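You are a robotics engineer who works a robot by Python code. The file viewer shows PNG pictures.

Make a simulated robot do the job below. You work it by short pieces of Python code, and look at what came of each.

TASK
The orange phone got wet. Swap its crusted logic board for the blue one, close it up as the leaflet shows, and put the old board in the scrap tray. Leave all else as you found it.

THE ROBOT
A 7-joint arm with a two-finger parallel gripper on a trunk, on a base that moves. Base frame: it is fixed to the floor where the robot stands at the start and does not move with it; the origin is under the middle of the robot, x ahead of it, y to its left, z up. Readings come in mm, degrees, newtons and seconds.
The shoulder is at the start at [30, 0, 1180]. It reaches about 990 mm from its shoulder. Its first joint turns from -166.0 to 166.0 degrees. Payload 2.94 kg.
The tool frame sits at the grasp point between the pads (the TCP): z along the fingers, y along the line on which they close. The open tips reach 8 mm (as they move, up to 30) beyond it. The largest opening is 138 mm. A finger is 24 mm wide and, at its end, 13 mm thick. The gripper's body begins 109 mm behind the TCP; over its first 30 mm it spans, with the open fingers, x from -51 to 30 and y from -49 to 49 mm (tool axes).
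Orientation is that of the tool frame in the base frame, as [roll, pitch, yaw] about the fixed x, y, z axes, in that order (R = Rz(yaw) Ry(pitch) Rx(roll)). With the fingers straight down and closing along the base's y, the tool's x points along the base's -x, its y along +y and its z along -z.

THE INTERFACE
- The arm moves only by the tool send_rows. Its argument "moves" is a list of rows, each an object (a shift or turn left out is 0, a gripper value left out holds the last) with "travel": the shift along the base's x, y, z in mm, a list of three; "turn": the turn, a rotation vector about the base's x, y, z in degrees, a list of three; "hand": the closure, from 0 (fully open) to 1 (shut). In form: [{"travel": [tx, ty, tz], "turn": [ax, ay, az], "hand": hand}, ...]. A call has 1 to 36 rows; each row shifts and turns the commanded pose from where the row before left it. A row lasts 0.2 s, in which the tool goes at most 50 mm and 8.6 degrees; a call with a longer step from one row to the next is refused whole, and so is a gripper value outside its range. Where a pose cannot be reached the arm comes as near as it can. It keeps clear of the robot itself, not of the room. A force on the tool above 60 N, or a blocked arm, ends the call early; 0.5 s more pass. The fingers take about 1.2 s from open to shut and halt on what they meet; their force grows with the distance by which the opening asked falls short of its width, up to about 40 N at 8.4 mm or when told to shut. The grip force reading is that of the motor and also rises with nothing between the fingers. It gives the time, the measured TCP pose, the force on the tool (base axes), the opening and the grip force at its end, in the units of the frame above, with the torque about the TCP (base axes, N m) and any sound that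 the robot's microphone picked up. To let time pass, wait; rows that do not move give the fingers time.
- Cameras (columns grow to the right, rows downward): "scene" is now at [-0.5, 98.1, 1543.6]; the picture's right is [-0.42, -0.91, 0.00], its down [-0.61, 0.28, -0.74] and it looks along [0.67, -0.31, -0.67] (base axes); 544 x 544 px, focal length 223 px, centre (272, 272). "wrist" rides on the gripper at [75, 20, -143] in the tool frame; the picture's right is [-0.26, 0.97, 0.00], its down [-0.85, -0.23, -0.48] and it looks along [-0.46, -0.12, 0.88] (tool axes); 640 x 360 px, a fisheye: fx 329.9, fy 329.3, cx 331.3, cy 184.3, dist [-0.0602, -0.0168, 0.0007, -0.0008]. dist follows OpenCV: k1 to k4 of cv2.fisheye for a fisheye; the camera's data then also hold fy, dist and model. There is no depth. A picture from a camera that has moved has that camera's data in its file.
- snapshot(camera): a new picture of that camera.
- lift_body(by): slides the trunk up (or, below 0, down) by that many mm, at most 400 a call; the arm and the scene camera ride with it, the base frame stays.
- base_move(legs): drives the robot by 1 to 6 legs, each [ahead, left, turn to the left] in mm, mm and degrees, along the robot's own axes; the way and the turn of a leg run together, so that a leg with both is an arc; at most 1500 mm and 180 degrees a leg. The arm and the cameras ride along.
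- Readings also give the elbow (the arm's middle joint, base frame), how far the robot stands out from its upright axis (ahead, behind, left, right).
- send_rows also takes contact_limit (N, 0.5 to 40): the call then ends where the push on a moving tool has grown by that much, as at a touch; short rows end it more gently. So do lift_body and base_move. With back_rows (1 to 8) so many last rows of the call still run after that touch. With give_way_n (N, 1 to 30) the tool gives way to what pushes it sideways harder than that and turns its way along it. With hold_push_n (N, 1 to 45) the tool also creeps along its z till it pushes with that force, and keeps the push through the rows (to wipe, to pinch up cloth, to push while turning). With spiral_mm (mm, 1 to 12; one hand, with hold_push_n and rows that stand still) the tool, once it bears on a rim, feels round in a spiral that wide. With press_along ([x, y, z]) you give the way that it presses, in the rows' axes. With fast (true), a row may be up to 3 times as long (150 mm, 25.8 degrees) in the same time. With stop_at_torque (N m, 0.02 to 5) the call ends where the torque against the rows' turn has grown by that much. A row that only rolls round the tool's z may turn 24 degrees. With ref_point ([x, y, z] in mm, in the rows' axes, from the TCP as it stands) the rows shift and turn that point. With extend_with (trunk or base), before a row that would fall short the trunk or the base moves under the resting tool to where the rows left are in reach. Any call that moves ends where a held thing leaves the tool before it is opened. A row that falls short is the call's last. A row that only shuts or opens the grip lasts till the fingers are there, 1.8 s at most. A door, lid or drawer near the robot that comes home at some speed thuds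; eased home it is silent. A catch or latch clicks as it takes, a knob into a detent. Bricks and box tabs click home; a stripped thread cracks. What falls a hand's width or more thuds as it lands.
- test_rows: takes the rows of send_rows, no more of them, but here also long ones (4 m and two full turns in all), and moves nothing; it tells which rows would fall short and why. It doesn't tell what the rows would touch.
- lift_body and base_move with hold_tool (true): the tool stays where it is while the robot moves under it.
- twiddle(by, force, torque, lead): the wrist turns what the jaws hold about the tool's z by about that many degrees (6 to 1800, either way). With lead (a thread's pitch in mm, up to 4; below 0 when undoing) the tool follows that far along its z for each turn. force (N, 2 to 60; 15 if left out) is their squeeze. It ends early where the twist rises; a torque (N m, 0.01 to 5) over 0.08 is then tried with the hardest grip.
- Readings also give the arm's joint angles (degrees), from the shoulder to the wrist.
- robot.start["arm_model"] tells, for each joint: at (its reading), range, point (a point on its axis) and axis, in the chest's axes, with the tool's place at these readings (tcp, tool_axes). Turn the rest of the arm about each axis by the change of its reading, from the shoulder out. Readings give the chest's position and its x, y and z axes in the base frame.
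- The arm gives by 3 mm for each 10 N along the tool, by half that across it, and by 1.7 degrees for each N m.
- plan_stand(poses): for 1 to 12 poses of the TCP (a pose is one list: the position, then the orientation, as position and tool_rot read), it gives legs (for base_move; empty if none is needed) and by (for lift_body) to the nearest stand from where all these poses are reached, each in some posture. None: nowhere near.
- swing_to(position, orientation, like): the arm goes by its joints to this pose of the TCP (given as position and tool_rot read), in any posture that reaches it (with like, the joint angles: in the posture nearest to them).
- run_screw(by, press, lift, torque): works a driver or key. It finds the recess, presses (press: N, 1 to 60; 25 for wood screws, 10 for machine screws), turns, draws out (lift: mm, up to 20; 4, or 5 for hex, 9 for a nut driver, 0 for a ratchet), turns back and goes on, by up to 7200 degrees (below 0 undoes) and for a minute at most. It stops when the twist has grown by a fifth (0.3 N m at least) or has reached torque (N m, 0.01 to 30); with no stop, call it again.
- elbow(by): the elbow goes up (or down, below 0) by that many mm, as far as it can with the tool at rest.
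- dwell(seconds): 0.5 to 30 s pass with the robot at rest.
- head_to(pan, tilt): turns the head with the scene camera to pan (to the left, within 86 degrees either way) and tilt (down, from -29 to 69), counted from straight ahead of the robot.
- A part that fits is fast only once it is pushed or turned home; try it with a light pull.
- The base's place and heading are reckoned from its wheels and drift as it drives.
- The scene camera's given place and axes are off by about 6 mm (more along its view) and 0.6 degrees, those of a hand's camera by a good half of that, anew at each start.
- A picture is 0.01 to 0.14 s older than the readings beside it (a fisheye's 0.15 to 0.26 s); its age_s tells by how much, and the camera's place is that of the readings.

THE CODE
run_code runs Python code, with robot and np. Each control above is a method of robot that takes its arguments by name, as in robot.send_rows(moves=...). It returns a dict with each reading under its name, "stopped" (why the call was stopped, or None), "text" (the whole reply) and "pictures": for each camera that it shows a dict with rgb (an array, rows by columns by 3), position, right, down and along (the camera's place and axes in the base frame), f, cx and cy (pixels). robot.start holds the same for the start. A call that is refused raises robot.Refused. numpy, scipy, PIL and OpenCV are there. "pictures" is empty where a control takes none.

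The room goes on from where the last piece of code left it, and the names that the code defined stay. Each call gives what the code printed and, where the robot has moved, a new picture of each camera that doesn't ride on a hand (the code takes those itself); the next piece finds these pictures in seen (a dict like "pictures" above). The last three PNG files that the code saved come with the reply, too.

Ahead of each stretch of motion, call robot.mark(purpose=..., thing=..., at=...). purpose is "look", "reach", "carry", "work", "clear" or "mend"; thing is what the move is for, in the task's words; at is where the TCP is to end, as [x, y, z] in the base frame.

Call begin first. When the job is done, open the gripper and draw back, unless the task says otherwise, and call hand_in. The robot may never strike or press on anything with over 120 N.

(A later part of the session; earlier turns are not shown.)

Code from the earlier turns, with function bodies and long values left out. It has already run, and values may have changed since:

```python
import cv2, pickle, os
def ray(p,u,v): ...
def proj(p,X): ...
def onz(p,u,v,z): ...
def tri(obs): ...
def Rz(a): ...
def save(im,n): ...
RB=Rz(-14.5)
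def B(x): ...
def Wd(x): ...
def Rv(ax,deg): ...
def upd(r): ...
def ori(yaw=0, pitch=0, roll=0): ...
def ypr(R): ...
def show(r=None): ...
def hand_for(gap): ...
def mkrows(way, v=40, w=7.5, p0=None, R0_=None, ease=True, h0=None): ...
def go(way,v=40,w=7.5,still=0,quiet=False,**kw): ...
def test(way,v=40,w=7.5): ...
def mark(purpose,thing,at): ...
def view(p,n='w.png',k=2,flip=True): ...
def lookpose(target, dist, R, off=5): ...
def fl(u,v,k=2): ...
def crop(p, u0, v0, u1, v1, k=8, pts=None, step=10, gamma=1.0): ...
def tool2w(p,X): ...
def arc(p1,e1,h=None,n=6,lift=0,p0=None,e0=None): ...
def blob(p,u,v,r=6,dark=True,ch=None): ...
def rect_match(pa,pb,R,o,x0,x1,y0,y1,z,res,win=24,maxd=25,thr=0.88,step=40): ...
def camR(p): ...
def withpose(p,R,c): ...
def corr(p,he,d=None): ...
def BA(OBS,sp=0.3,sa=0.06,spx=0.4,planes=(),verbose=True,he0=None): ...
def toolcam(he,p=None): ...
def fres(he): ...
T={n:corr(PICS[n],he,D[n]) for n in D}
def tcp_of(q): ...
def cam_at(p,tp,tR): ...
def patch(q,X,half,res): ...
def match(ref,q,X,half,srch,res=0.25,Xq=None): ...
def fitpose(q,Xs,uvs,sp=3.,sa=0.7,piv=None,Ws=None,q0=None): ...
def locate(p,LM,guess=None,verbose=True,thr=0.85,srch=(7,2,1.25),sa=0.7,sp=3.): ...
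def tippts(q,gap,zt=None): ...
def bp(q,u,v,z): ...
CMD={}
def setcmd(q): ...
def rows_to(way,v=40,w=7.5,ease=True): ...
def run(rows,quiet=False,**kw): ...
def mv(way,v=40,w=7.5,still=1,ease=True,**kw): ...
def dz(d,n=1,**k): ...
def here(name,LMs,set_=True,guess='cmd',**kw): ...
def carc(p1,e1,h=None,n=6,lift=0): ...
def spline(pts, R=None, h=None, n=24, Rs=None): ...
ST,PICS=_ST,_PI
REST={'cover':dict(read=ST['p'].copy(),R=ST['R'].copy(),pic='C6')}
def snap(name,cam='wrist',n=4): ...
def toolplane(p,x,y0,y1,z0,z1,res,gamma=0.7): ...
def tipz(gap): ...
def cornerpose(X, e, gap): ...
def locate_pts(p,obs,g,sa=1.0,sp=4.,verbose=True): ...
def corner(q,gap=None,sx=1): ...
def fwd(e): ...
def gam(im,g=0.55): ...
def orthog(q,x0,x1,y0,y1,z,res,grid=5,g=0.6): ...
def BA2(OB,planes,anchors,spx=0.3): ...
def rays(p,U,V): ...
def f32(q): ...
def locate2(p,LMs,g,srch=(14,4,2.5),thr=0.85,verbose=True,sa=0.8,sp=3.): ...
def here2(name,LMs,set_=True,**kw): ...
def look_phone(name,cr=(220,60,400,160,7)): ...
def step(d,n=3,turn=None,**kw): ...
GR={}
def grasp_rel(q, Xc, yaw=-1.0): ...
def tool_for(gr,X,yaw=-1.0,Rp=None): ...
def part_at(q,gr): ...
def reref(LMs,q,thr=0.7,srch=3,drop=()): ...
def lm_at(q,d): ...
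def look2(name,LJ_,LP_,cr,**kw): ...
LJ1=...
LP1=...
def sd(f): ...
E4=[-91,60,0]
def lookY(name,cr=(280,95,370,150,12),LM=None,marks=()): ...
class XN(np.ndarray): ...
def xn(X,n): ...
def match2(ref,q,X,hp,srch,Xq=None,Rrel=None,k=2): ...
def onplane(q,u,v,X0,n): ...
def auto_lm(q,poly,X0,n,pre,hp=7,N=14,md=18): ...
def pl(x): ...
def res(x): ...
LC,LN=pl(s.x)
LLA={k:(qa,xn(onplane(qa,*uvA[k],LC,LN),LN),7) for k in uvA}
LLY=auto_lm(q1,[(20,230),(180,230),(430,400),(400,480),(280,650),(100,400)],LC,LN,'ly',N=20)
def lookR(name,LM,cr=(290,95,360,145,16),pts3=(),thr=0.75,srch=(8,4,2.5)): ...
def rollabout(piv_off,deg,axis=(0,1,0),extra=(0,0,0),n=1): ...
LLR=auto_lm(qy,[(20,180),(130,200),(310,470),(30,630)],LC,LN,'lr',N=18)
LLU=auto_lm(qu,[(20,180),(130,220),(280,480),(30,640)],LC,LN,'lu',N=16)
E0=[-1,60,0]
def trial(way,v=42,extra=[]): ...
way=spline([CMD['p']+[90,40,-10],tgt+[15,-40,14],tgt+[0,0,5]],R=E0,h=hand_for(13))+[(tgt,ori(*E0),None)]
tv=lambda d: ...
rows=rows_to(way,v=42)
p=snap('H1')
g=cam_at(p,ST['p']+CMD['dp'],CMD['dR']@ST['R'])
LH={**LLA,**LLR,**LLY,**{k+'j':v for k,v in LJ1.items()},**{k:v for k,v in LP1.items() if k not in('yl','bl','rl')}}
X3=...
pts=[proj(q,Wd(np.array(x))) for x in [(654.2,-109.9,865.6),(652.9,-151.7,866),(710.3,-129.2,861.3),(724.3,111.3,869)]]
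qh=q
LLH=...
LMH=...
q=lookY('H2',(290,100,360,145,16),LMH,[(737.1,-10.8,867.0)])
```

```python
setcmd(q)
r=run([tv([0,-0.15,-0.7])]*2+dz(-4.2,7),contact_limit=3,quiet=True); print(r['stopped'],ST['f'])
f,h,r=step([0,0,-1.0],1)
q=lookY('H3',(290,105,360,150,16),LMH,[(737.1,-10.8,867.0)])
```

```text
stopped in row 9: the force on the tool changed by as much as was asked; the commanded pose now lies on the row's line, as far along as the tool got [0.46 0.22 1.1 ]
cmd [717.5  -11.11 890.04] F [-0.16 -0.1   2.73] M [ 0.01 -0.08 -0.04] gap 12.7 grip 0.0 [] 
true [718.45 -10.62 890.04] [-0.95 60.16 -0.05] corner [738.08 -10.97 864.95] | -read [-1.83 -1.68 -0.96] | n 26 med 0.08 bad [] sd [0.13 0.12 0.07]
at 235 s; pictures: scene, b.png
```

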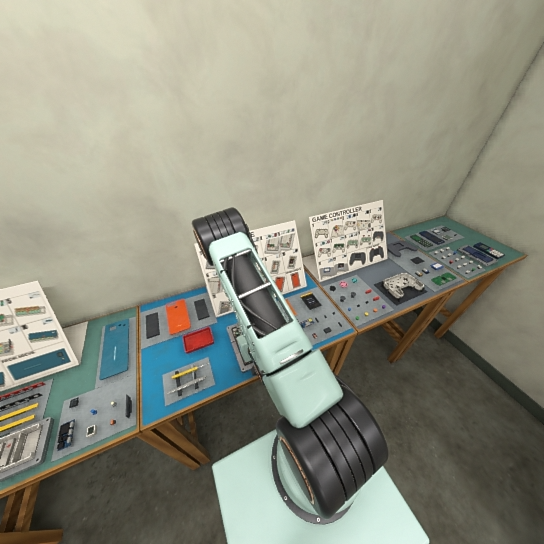

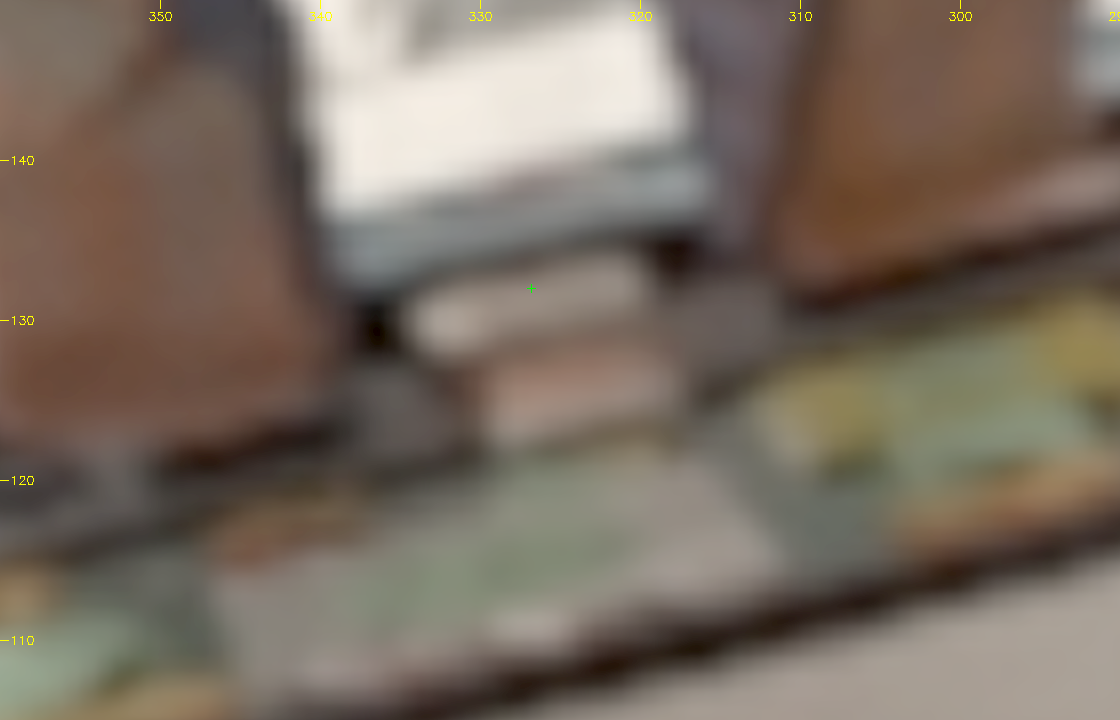

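```python
mark('work','white camera',cornerpose((738.2,-10.8,867),E0,7))
run([dict(travel=[0,0,-0.7]),{'hand':hand_for(2.5)}],quiet=True)
f,h,r=step([0,0,0],1)
q=lookY('H4',(290,105,360,150,16),LMH,[(737.1,-10.8,867.0)])
if r['finger_gap']>5.5:
    f,h,r=step([0,-2.8,1.4],3)
    for i in range(6):
        if h or r['stopped'] or r['finger_gap']<5 or f[2]<-6: break
        f,h,r=step([0,-0.7 if f[1]<4.5 else 0,0.9 if (f[1]>3 or f[2]>1.5) else 0.2],1)
    q=lookY('H5',(290,105,360,150,16),LMH,[(737.1,-10.8,867.0)])
```

```text
cmd [717.5  -11.11 889.34] F [0.08 0.1  5.63] M [-0.02 -0.1   0.  ] gap 7.5 grip 39.6 [] 
true [718.96 -10.56 889.73] [-1.19 60.34  0.11] corner [738.28 -10.91 864.92] | -read [-0.97 -0.19 -0.57] | n 27 med 0.08 bad [] sd [0.14 0.13 0.07]
cmd [717.5  -13.91 890.74] F [0.1  3.77 0.89] M [ 0.1  -0.03  0.02] gap 7.5 grip 39.9 [] 
cmd [717.5  -14.61 891.64] F [0.7  4.42 0.65] M [0.08 0.01 0.06] gap 7.5 grip 39.6 [] 
cmd [717.5  -15.31 892.54] F [-0.24  6.06 -1.09] M [0.19 0.03 0.12] gap 7.5 grip 39.4 [] 
cmd [717.5  -15.31 893.44] F [-0.51  5.91 -1.31] M [0.15 0.01 0.08] gap 7.5 grip 39.4 [] 
cmd [717.5  -15.31 894.34] F [-1.18  6.13 -2.02] M [0.18 0.07 0.07] gap 7.5 grip 40.1 [] 
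cmd [718.53 -15.49 895.74] F [-0.54  2.31 -0.22] M [ 0.04  0.02 -0.03] gap 0.1 grip 31.8 [] stopped in row 3: the held thing left the tool; the commanded pose is now the measured one
true [719.64 -15.46 894.02] [-1.21 60.    0.09] corner [738.13 -15.81 869.49] | -read [-1.55 -1.8  -1.78] | n 28 med 0.12 bad [] sd [0.13 0.11 0.07]
at 242 s; pictures: scene, b.png
```

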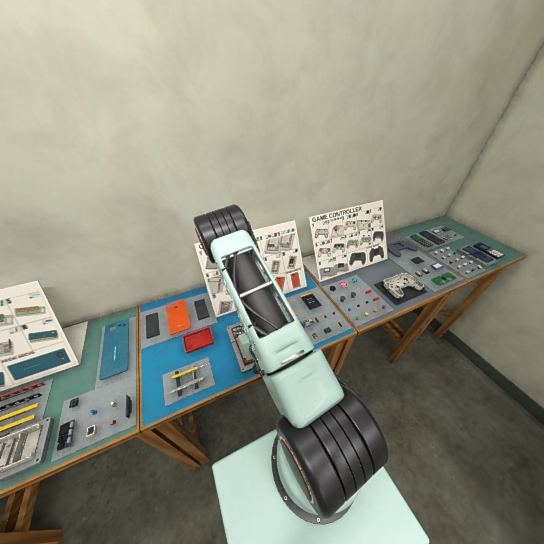

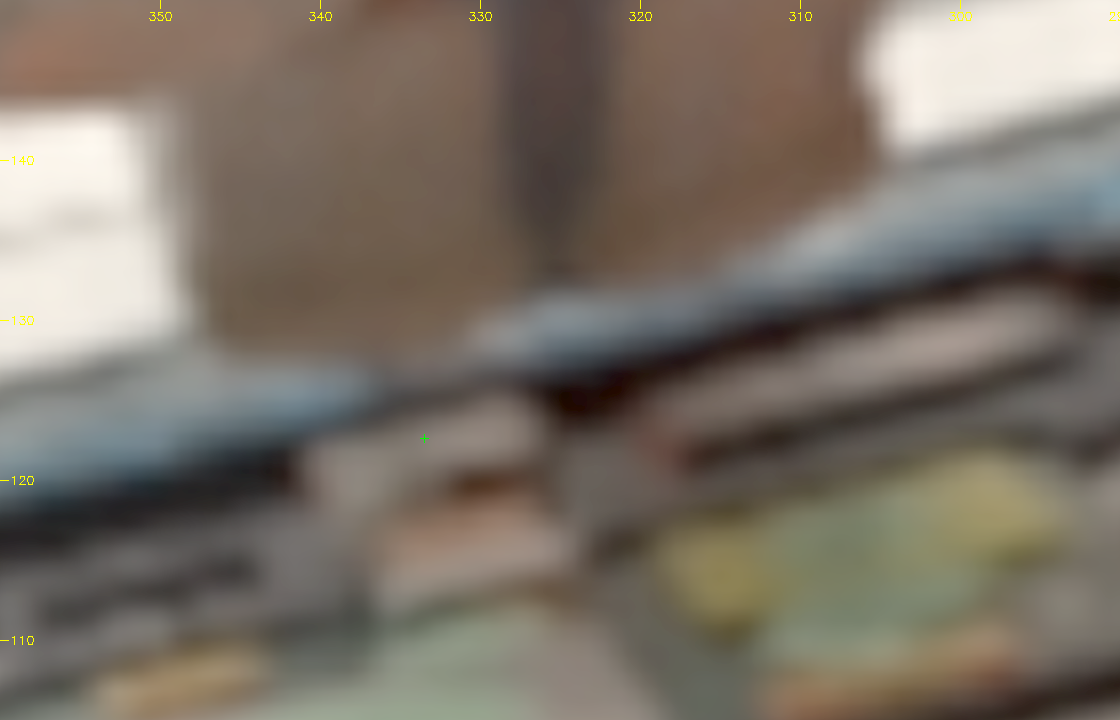

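```python
setcmd(q)
mark('mend','white camera',cornerpose((738.4,-11.2,865.2),E0,7.5))
mv([(cornerpose((738.4,-11.8,869.3),E0,12.2),ori(-1,60,0),hand_for(12.2))],v=2.5,still=3)
q=lookY('H6',(290,105,360,150,16),LMH,[(737.1,-10.8,867.0),(713.8,30.4,866.6),(712.6,-32.9,866.6)])
save(crop(PICS['H6'],255,75,415,145,8,gamma=0.6,pts=[proj(q,Wd(np.array(x))) for x in X3]),'a.png')
```

```text
t 242.9 p [720.09  -9.82 895.6 ] ypr [-0.7 59.3 -0.2] F [-0.04 -0.63 -0.6 ] M [ 0.03  0.01 -0.02] gap 12.1 grip 0.1 stop None
    ['mean force: [-0.14, 0.03, 0.07]', "joints allow a turn about the tool's z of: [280.0, -220.0]"]
    cmd [718.88 -11.46 894.43] [-1. 60.  0.] est [718.54 -11.62 893.82]
true [718.88 -11.1  894.89] [-1.2  60.03  0.11] corner [738.4  -11.45 869.77] | -read [-1.21 -1.29 -0.71] | n 28 med 0.1 bad [] sd [0.13 0.12 0.07]
at 243 s; pictures: scene, b.png, a.png
```

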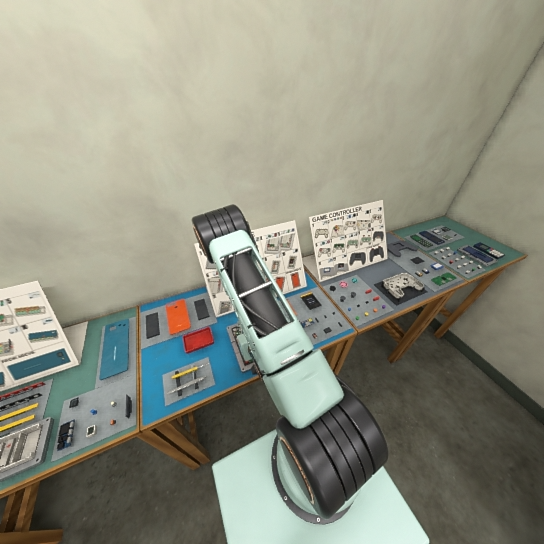

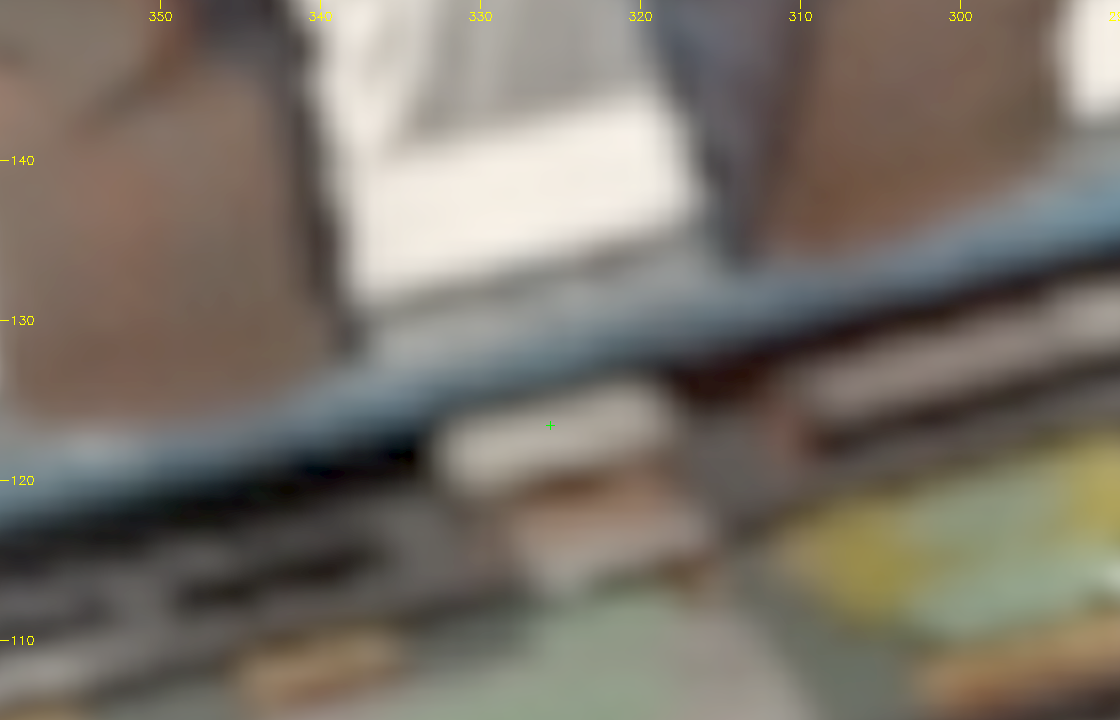

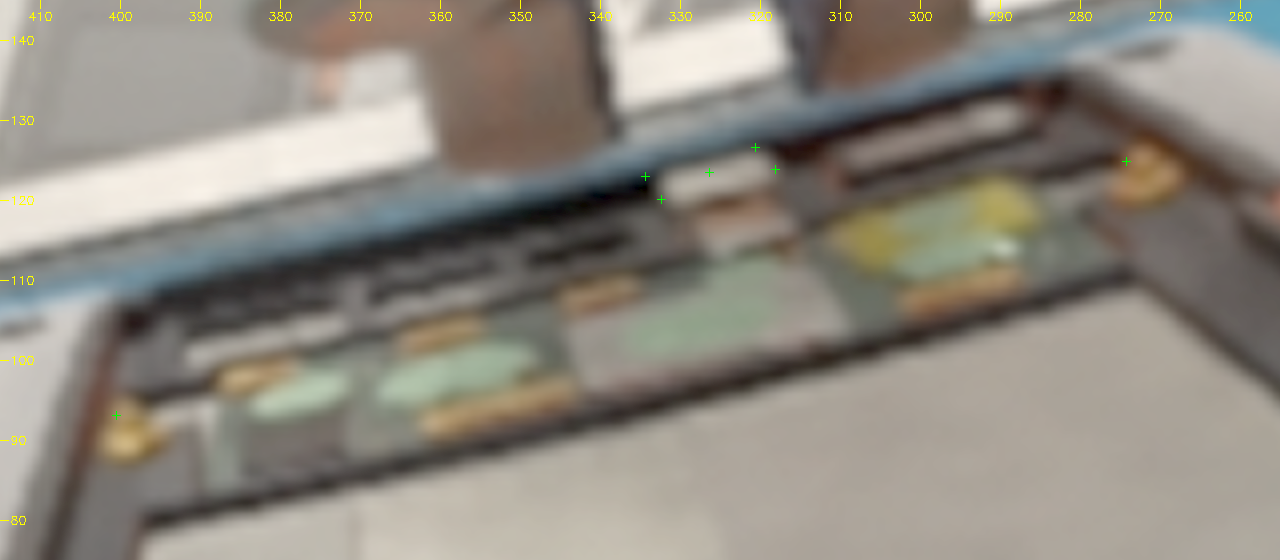

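```python
setcmd(q)
mark('work','white camera',cornerpose((738.2,-10.8,867),E0,7))
run([tv([0,0.15,-1.3])]*2,quiet=True)
r=run(dz(-4.2,7),contact_limit=3,quiet=True); print(r['stopped'],ST['f'])
run([dict(travel=[0,0,-1.6]),{'hand':hand_for(2.5)}],quiet=True)
f,h,r=step([0,0,0],1)
q=lookY('H7',(290,105,360,150,16),LMH,[(737.1,-10.8,867.0)])
if r['finger_gap']>5.5:
    f,h,r=step([2.4,0,1.2],3)
    for i in range(7):
        if h or r['stopped'] or r['finger_gap']<5 or f[2]<-4.5: break
        f,h,r=step([0.7 if f[0]>-5 else 0,0,0.9 if (f[0]<-3.5 or f[2]>1.5) else 0.1],1)
    q=lookY('H8',(290,105,360,150,16),LMH,[(737.1,-10.8,867.0)])
```

```text
stopped in row 7: the force on the tool changed by as much as was asked; the commanded pose now lies on the row's line, as far along as the tool got [-0.05 -0.22  0.4 ]
cmd [718.36  -9.89 888.79] F [0.3  0.83 4.47] M [ 0.02 -0.06  0.02] gap 7.4 grip 40.0 [] 
true [718.89 -10.76 889.79] [-1.18 60.31  0.07] corner [738.19 -11.12 864.97] | -read [-0.9  -2.51 -0.91] | n 27 med 0.15 bad [] sd [0.15 0.15 0.07]
cmd [720.76  -9.89 889.99] F [-2.91  1.46  3.27] M [0.01 0.01 0.01] gap 7.4 grip 39.6 [] 
cmd [721.46  -9.89 890.89] F [-3.12  1.29  0.94] M [0.03 0.04 0.02] gap 7.4 grip 39.5 [] 
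cmd [722.16  -9.89 890.99] F [-5.14  0.92  0.93] M [-0.01  0.1   0.01] gap 7.4 grip 39.8 [] 
cmd [722.16  -9.89 891.89] F [-4.53  0.53 -1.11] M [-0.02  0.13 -0.02] gap 7.4 grip 39.7 [] 
cmd [722.86  -9.89 892.79] F [-1.5   0.65  0.05] M [0.02 0.03 0.04] gap 7.4 grip 39.7 ['heard: pop'] 
true [720.57 -10.67 891.17] [-1.18 59.66  0.08] corner [739.58 -11.02 866.14] | -read [-3.77 -0.82 -1.53] | n 28 med 0.14 bad [] sd [0.15 0.14 0.07]
at 251 s; pictures: scene, b.png
```

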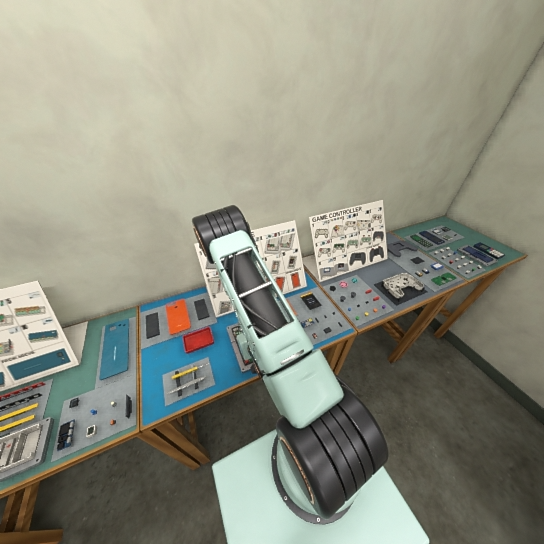

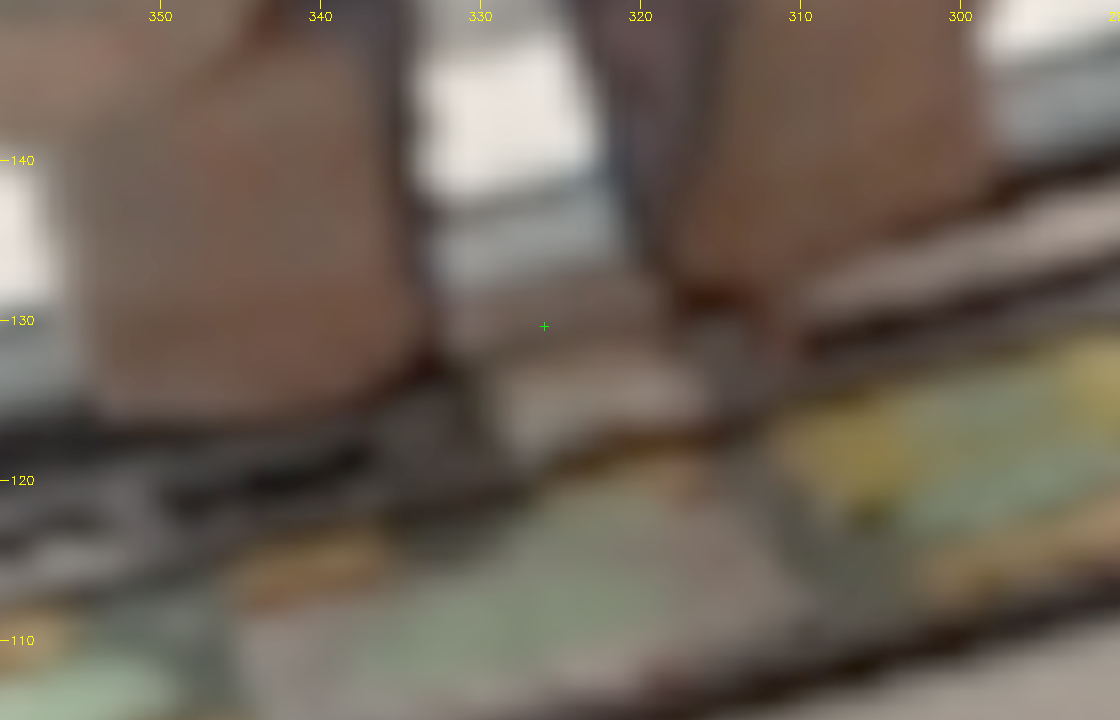

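```python
GR['white']=dict(pick_p=T['H7']['true_p'].copy(),pick_R=T['H7']['true_R'].copy(),pic='H7',gap=7.4,home=True)
mark('carry','white camera',cornerpose((592.5,-106,863),E4,7.4))
f,h,r=step([-1.0,0,0.7],1)
f,h,r=step([0,0,3],2)
if abs(f[2])<1.5 and r['finger_gap']>6: run(dz(7,2)+[{},{}],quiet=True)
q=lookY('H9',(290,95,360,145,16),LMH,[(737.1,-10.8,867.0)])
print(ST['r']['finger_gap'],ST['r']['gripper_force'])
save(crop(PICS['H9'],255,60,415,130,8,gamma=0.6),'a.png')
```

```text
cmd [721.86  -9.89 893.49] F [ 0.29 -0.12 -0.51] M [ 0.03  0.02 -0.01] gap 7.4 grip 39.7 [] 
cmd [721.86  -9.89 896.49] F [ 0.2  -0.33  0.08] M [-0.    0.01 -0.01] gap 7.4 grip 40.3 [] 
true [721.73 -11.3  903.02] [-1.2  60.15  0.08] corner [740.96 -11.66 878.15] | -read [-1.4  -1.34 -0.68] | n 27 med 0.12 bad [] sd [0.16 0.14 0.09]
7.4 39.6
at 254 s; pictures: scene, b.png, a.png
```

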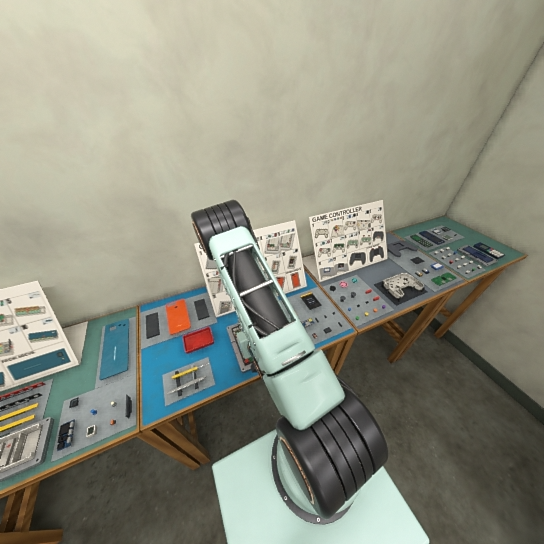

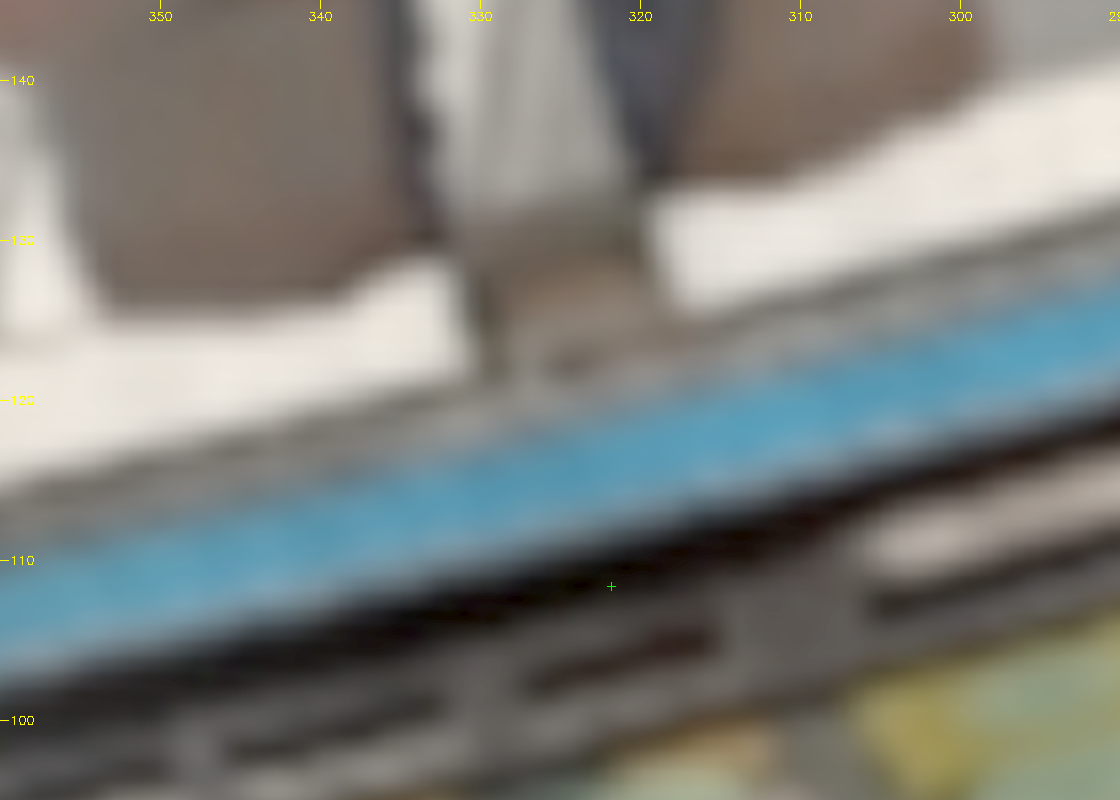

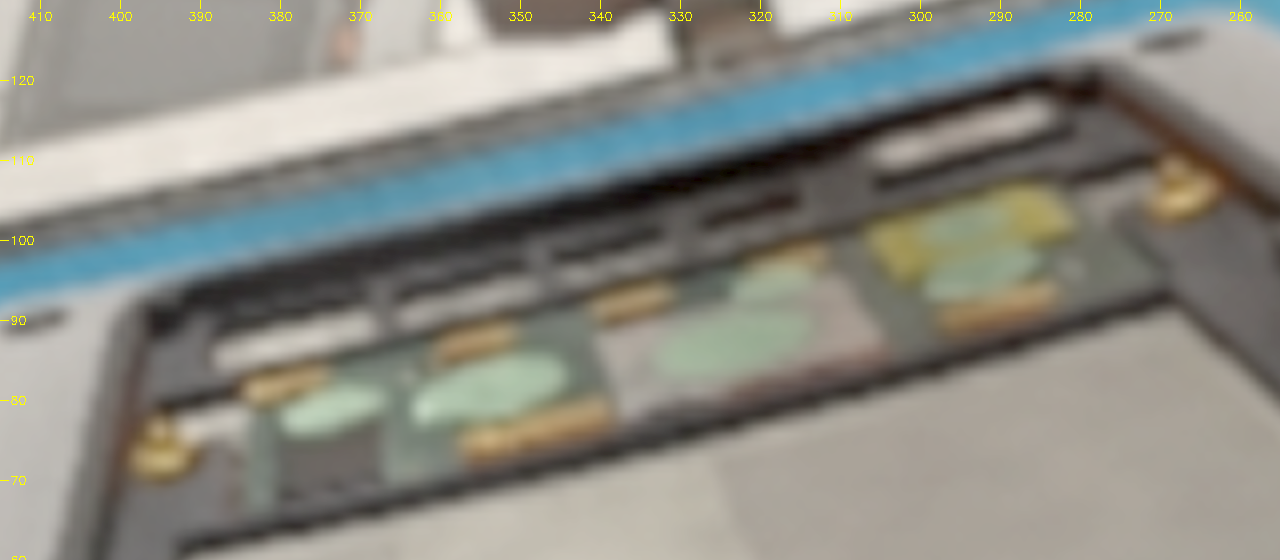

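```python
setcmd(q)
tgt=cornerpose((592.6,-106.0,867.0),E4,7.4)
way=spline([CMD['p']+[25,-45,4],tgt+[70,-15,26],tgt+[0,0,22],tgt+[0,0,7]],R=E4)+[(tgt,ori(*E4),None)]
rows=rows_to(way,v=42); t_=robot.test_rows(moves=rows)['text']; print(len(rows),t_[:300])
if t_.startswith('every'):
    run(rows+[{},{},{}])
    LM_R3={**LLA,**LLR,**LLU,**{k+'j':v for k,v in LJ1.items() if k not in('r1','r2','r3')},**{k:LP1[k] for k in ['vib','sim','jack','b1','b2','usb']}}
    q=lookR('H10',LM_R3,pts3=[(592.5+a*3.5,-104+b*6,859.6) for a in(1,-1) for b in(1,-1)],srch=(10,4,2.5))
    view(PICS['H10'],'a.png')
```

```text
14 every row is in reach
t 257.1 p [595.78 -86.69 892.8 ] ypr [-90.3  59.1  -0.2] F [ 0.51  0.44 -0.2 ] M [ 0.   -0.01  0.03] gap 7.4 grip 40.1 stop None
    ['mean force: [-0.29, -0.02, -0.01]', "joints allow a turn about the tool's z of: [210.0, -180.0]"]
    cmd [592.93 -86.84 891.92] [-91.  60.   0.] est [594.39 -88.03 892.12]
true [594.64 -84.89 891.74] [-90.53  59.55  -0.4 ] corner [ 594.26 -103.86  866.66] | -read [-1.14  1.8  -1.06] | n 38 med 0.13 bad [] sd [0.32 0.59 0.25]
at 257 s; pictures: scene, b.png, a.png
```

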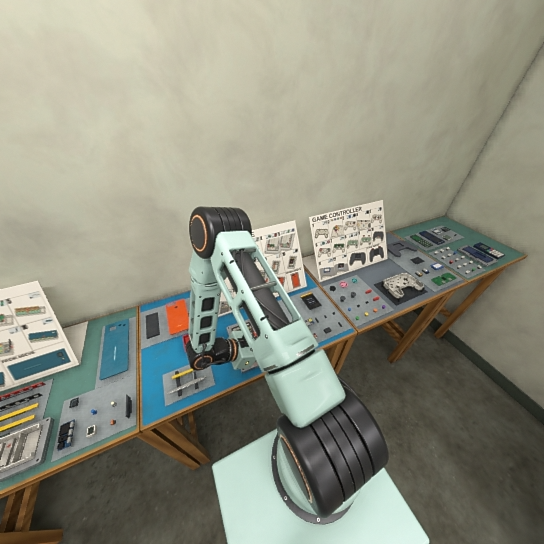

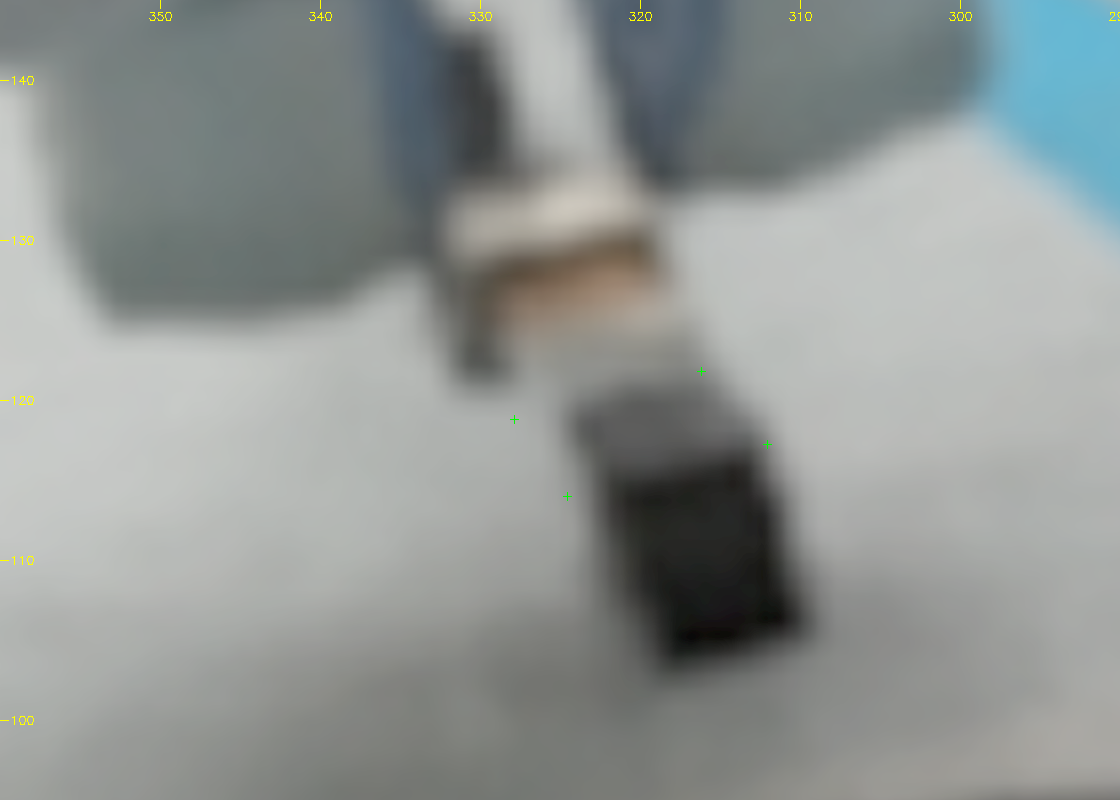

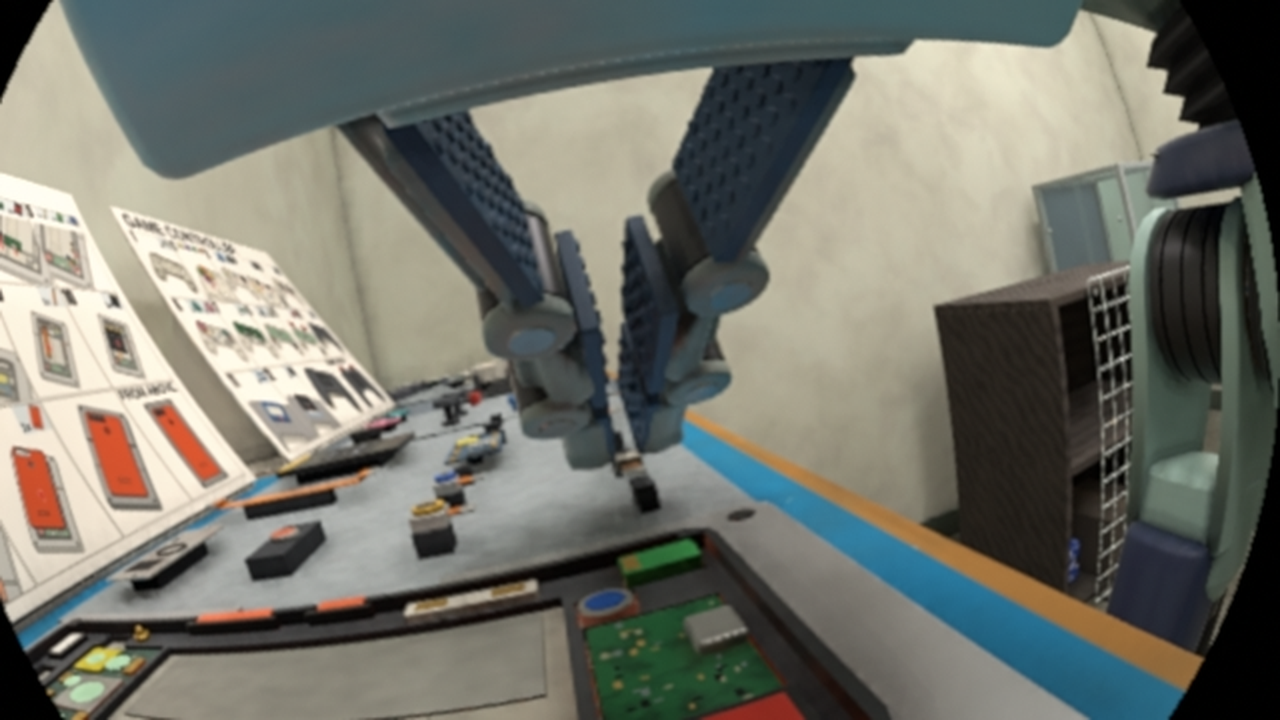

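```python
setcmd(q)
run([tv([-1.15,-0.8,-1.3])]*2+[{},{}],quiet=True)
RP=[(591.5+a*2.5,-104+b*6,859.6) for a in(1,-1) for b in(1,-1)]
q=lookR('H11',LM_R3,pts3=RP,srch=(10,4,2.5))
```

```text
true [592.88 -85.37 889.3 ] [-90.53  59.52  -0.31] corner [ 592.54 -104.32  864.22] | -read [-0.94  0.9  -0.7 ] | n 38 med 0.14 bad [] sd [0.28 0.56 0.24]
at 258 s; pictures: scene, b.png
```

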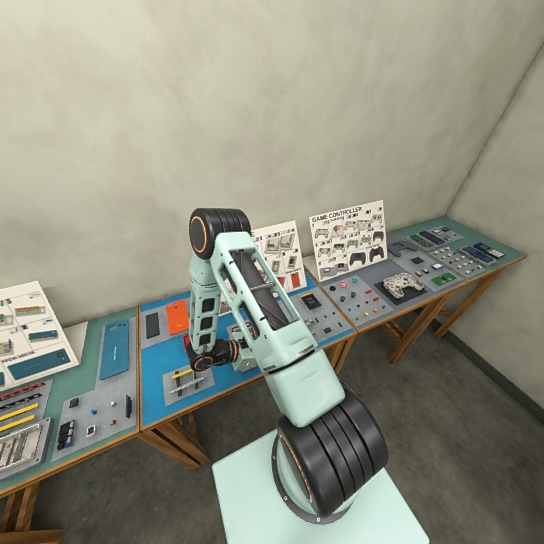

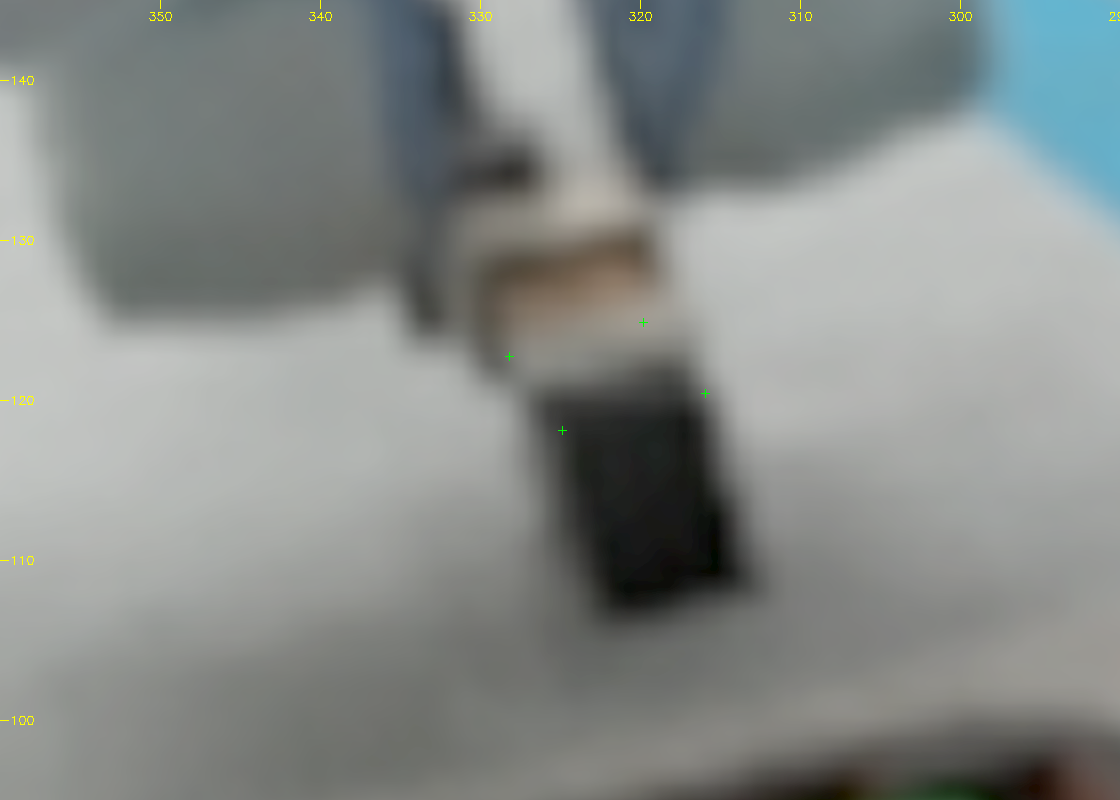

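```python
run([tv([-0.9,-1.2,0])],quiet=True)
r=run(dz(-3,6),contact_limit=1.5,quiet=True); print(r['stopped'],ST['f'])
f,h,r=step([0,0,-0.2],1)
q=lookR('H12',LM_R3,pts3=RP,srch=(10,4,2.5))
```

```text
stopped in row 5: the force on the tool changed by as much as was asked; the commanded pose now lies on the row's line, as far along as the tool got [0.48 0.54 1.1 ]
cmd [590.17 -86.77 887.24] F [-0.12  0.13  0.06] M [ 0.   -0.01 -0.01] gap 7.4 grip 40.3 [] 
true [590.9  -87.09 888.22] [-90.53  59.49  -0.32] corner [ 590.56 -106.03  863.13] | -read [-0.31  1.51 -0.28] | n 36 med 0.13 bad [] sd [0.34 0.58 0.25]
at 261 s; pictures: scene, b.png
```

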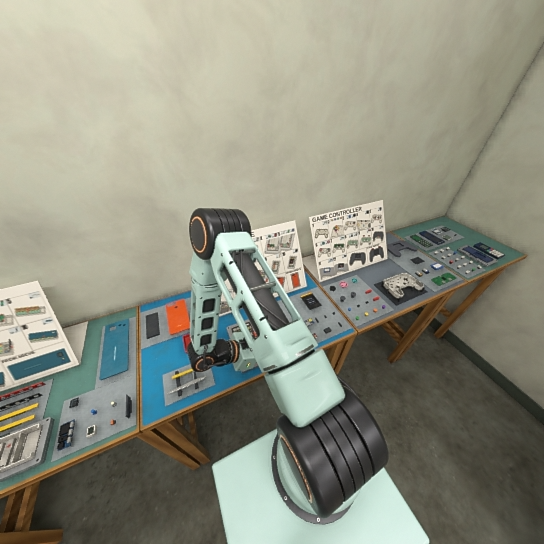

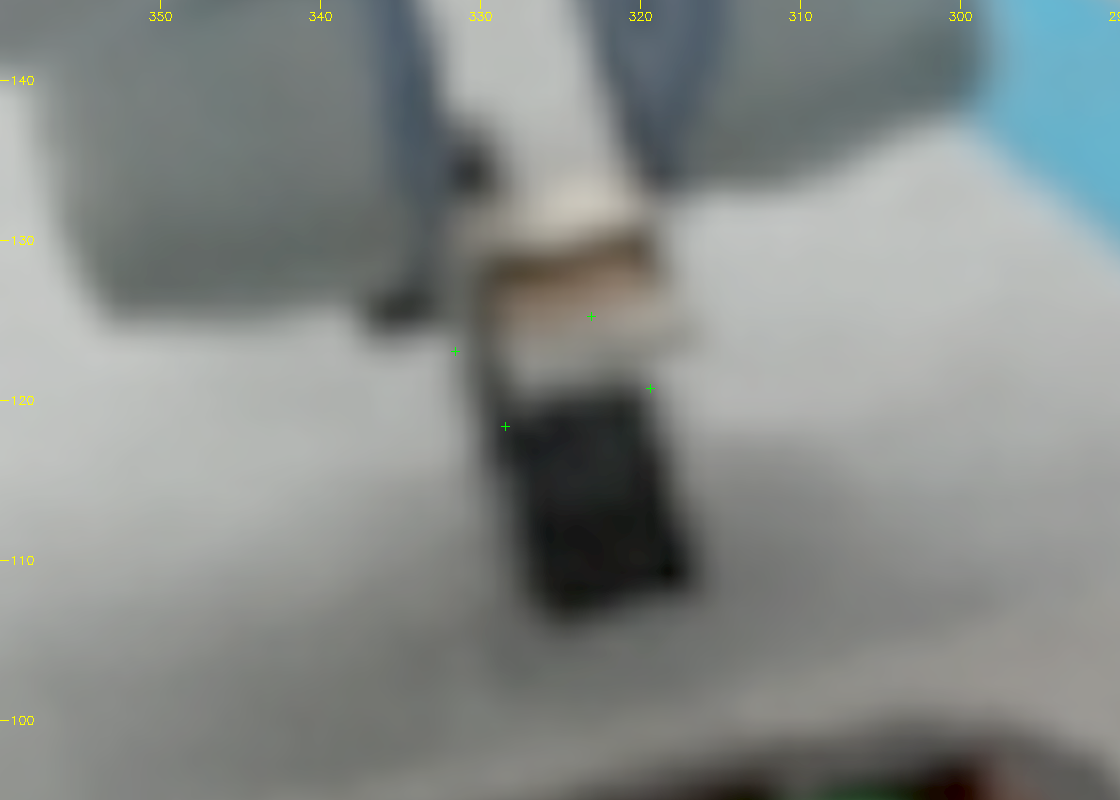

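```python
f,h,r=step([0.6,0,-0.5],1)
if f[2]<0.7: f,h,r=step([0,0,-0.5],1)
q=lookR('H13',LM_R3,pts3=RP,srch=(10,4,2.5))
```

```text
cmd [590.77 -86.77 886.74] F [-0.61  0.32  3.08] M [-0.05 -0.04  0.  ] gap 7.4 grip 39.3 [] 
true [591.17 -87.28 888.17] [-90.48  59.59  -0.44] corner [ 590.79 -106.27  863.11] | -read [-0.5   1.5  -0.23] | n 36 med 0.13 bad [] sd [0.29 0.56 0.24]
at 261 s; pictures: scene, b.png
```

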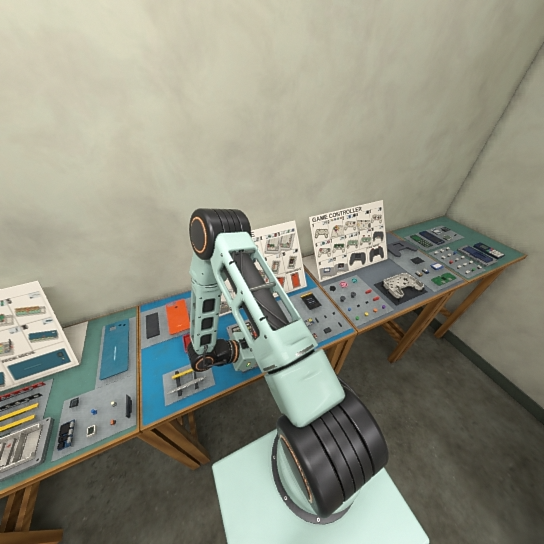

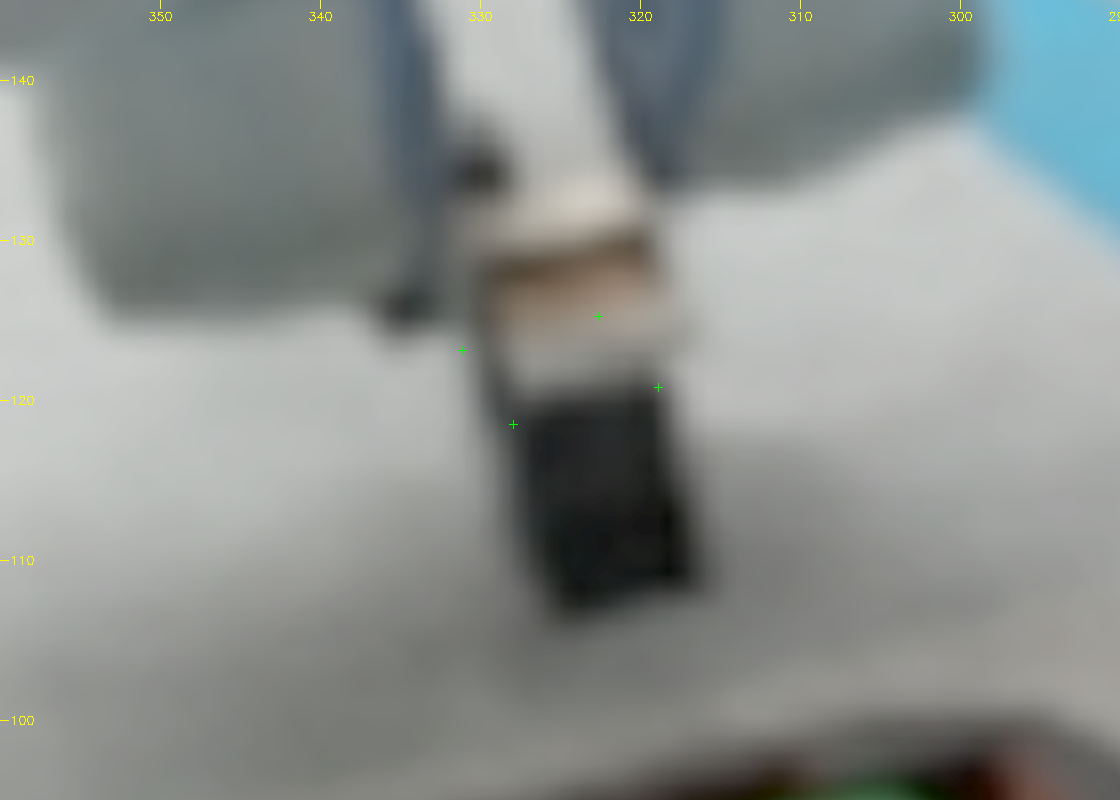

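```python
REST['white']=dict(read=ST['p'].copy(),R=ST['R'].copy(),true=q['true_p'].copy(),trueR=q['true_R'].copy(),pic='H13')
mark('clear','white camera',CMD['p']+[0,0,9])
run([dict(travel=[0,0,0.4]),{'hand':hand_for(12.5)}]+dz(9,2)+[{},{}],quiet=True)
q=lookR('H14',LM_R3,cr=(285,85,355,135,16),pts3=RP)
setcmd(q)
```

```text
true [591.29 -86.93 896.5 ] [-90.53  59.71  -0.45] corner [ 590.88 -106.37  871.25] | -read [-0.95  2.43 -0.7 ] | n 36 med 0.13 bad [] sd [0.26 0.57 0.28]
at 263 s; pictures: scene, b.png
```

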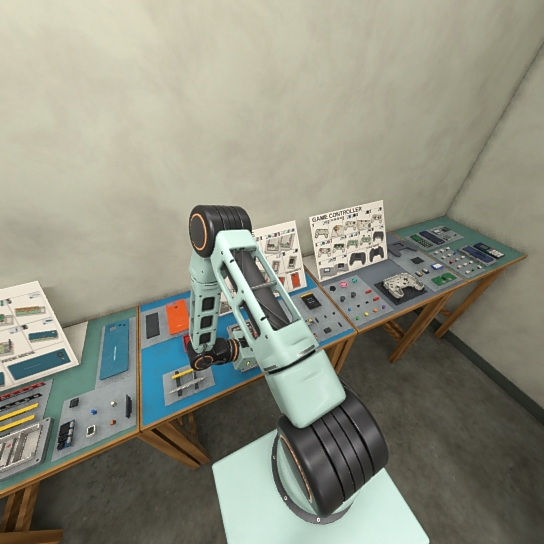

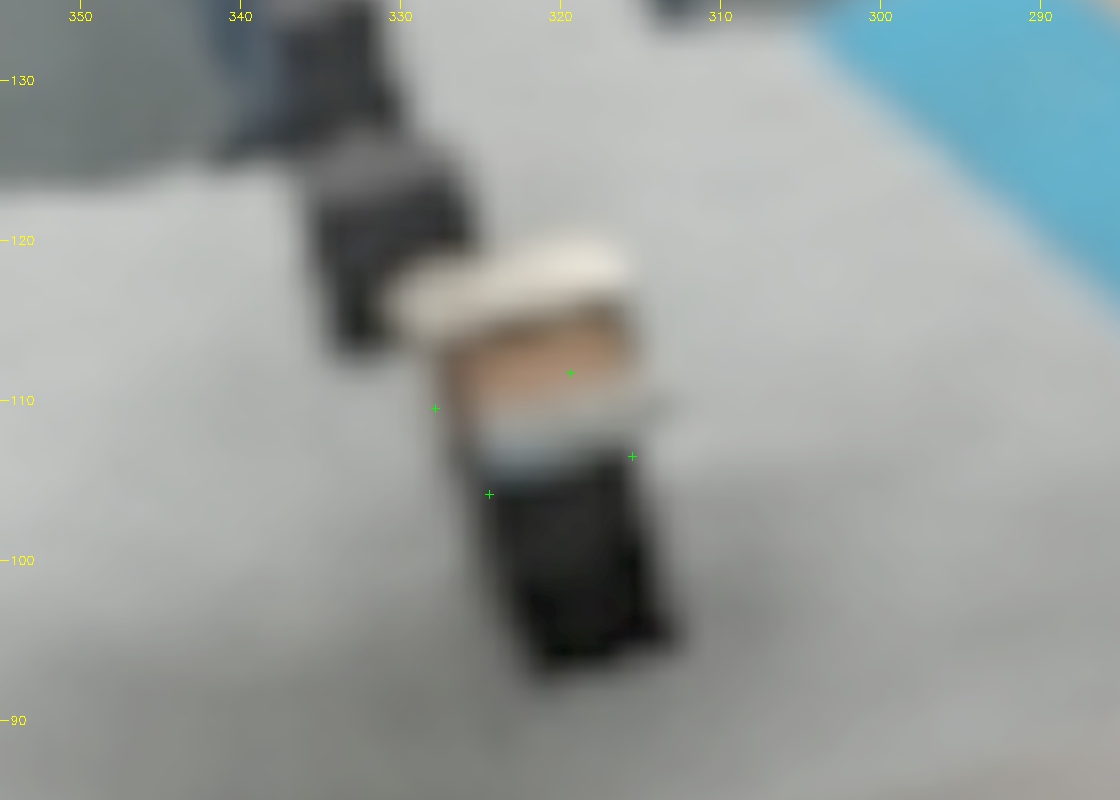

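```python
def elev(q,axis,c,a0,a1,z0,z1,res=0.04,g=0.5):
    a=np.arange(a0,a1,res*np.sign(a1-a0)); z=np.arange(z1,z0,-res); A,Z=np.meshgrid(a,z)
    P=np.stack([A,np.full_like(A,c),Z],-1) if axis=='t' else np.stack([np.full_like(A,c),A,Z],-1)
    uv=proj(q,P@RB.T).astype(np.float32)
    im=cv2.remap(q['rgb'],uv[...,0],uv[...,1],cv2.INTER_CUBIC); raw=im.copy()
    im=(255*(im/255.)**g).astype(np.uint8).copy()
    for zz in range(int(np.ceil(z0)),int(z1)+1):
        r_=int((z1-zz)/res); cv2.line(im,(0,r_),(10,r_),(255,255,0),1); cv2.putText(im,str(zz),(12,r_+4),0,0.4,(255,255,0),1)
        for aa in range(int(min(a0,a1)/5+1)*5,int(max(a0,a1)),5): cv2.drawMarker(im,(int(abs(aa-a0)/res),r_),(255,255,0),cv2.MARKER_CROSS,3,1)
    for aa in range(int(min(a0,a1)/5+1)*5,int(max(a0,a1)),5): cv2.putText(im,str(aa),(int(abs(aa-a0)/res)-12,12),0,0.4,(255,255,0),1)
    return im,raw,a,z
ims=[]
for nm in ['Y11','Y12','Y13']:
    im,raw,a,z=elev(T[nm],'t',-28.3,738,690,857,870); ims.append(im)
    for n0,n1 in [(692,699),(704,709)]:
        m=(a>n0)&(a<n1); pr=raw[:,m].astype(float).mean((1,2))
        print(nm,n0,' '.join('%d'%v for v in pr[(z<867)&(z>861)][::5]))
print(np.round(z[(z<867)&(z>861)][::5],1))
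save(np.vstack(ims),'a.png')
```

```text
Y11 692 25 33 40 48 53 56 57 57 58 58 60 60 59 54 44 33 22 14 9 8 11 22 41 64 86 103 112 114 115 114
Y11 704 50 54 56 57 57 58 60 61 62 62 60 53 42 28 19 19 28 42 55 64 69 71 71 72 73 73 74 76 78 79
Y12 692 22 30 39 46 51 54 55 55 55 56 57 58 56 51 41 29 18 10 7 6 9 20 40 63 85 100 108 110 110 109
Y12 704 47 52 54 55 55 56 57 58 60 61 59 52 41 29 20 20 30 43 56 65 69 70 70 71 73 73 74 75 77 78
Y13 692 37 45 52 57 59 60 61 61 62 63 64 65 64 60 51 39 26 16 10 7 8 16 32 55 78 98 110 115 117 116
Y13 704 59 59 59 60 61 62 64 66 68 68 65 57 44 30 21 22 32 46 59 68 72 73 73 74 74 74 73 72 72 74
[867.  866.8 866.6 866.4 866.2 866.  865.8 865.6 865.4 865.2 865.  864.8 864.6 864.4 864.2 864.  863.8 863.6 863.4 863.2 863.  862.8 862.6 862.4 862.2 862.
 861.8 861.6 861.4 861.2]
at 263 s; pictures: a.png
```

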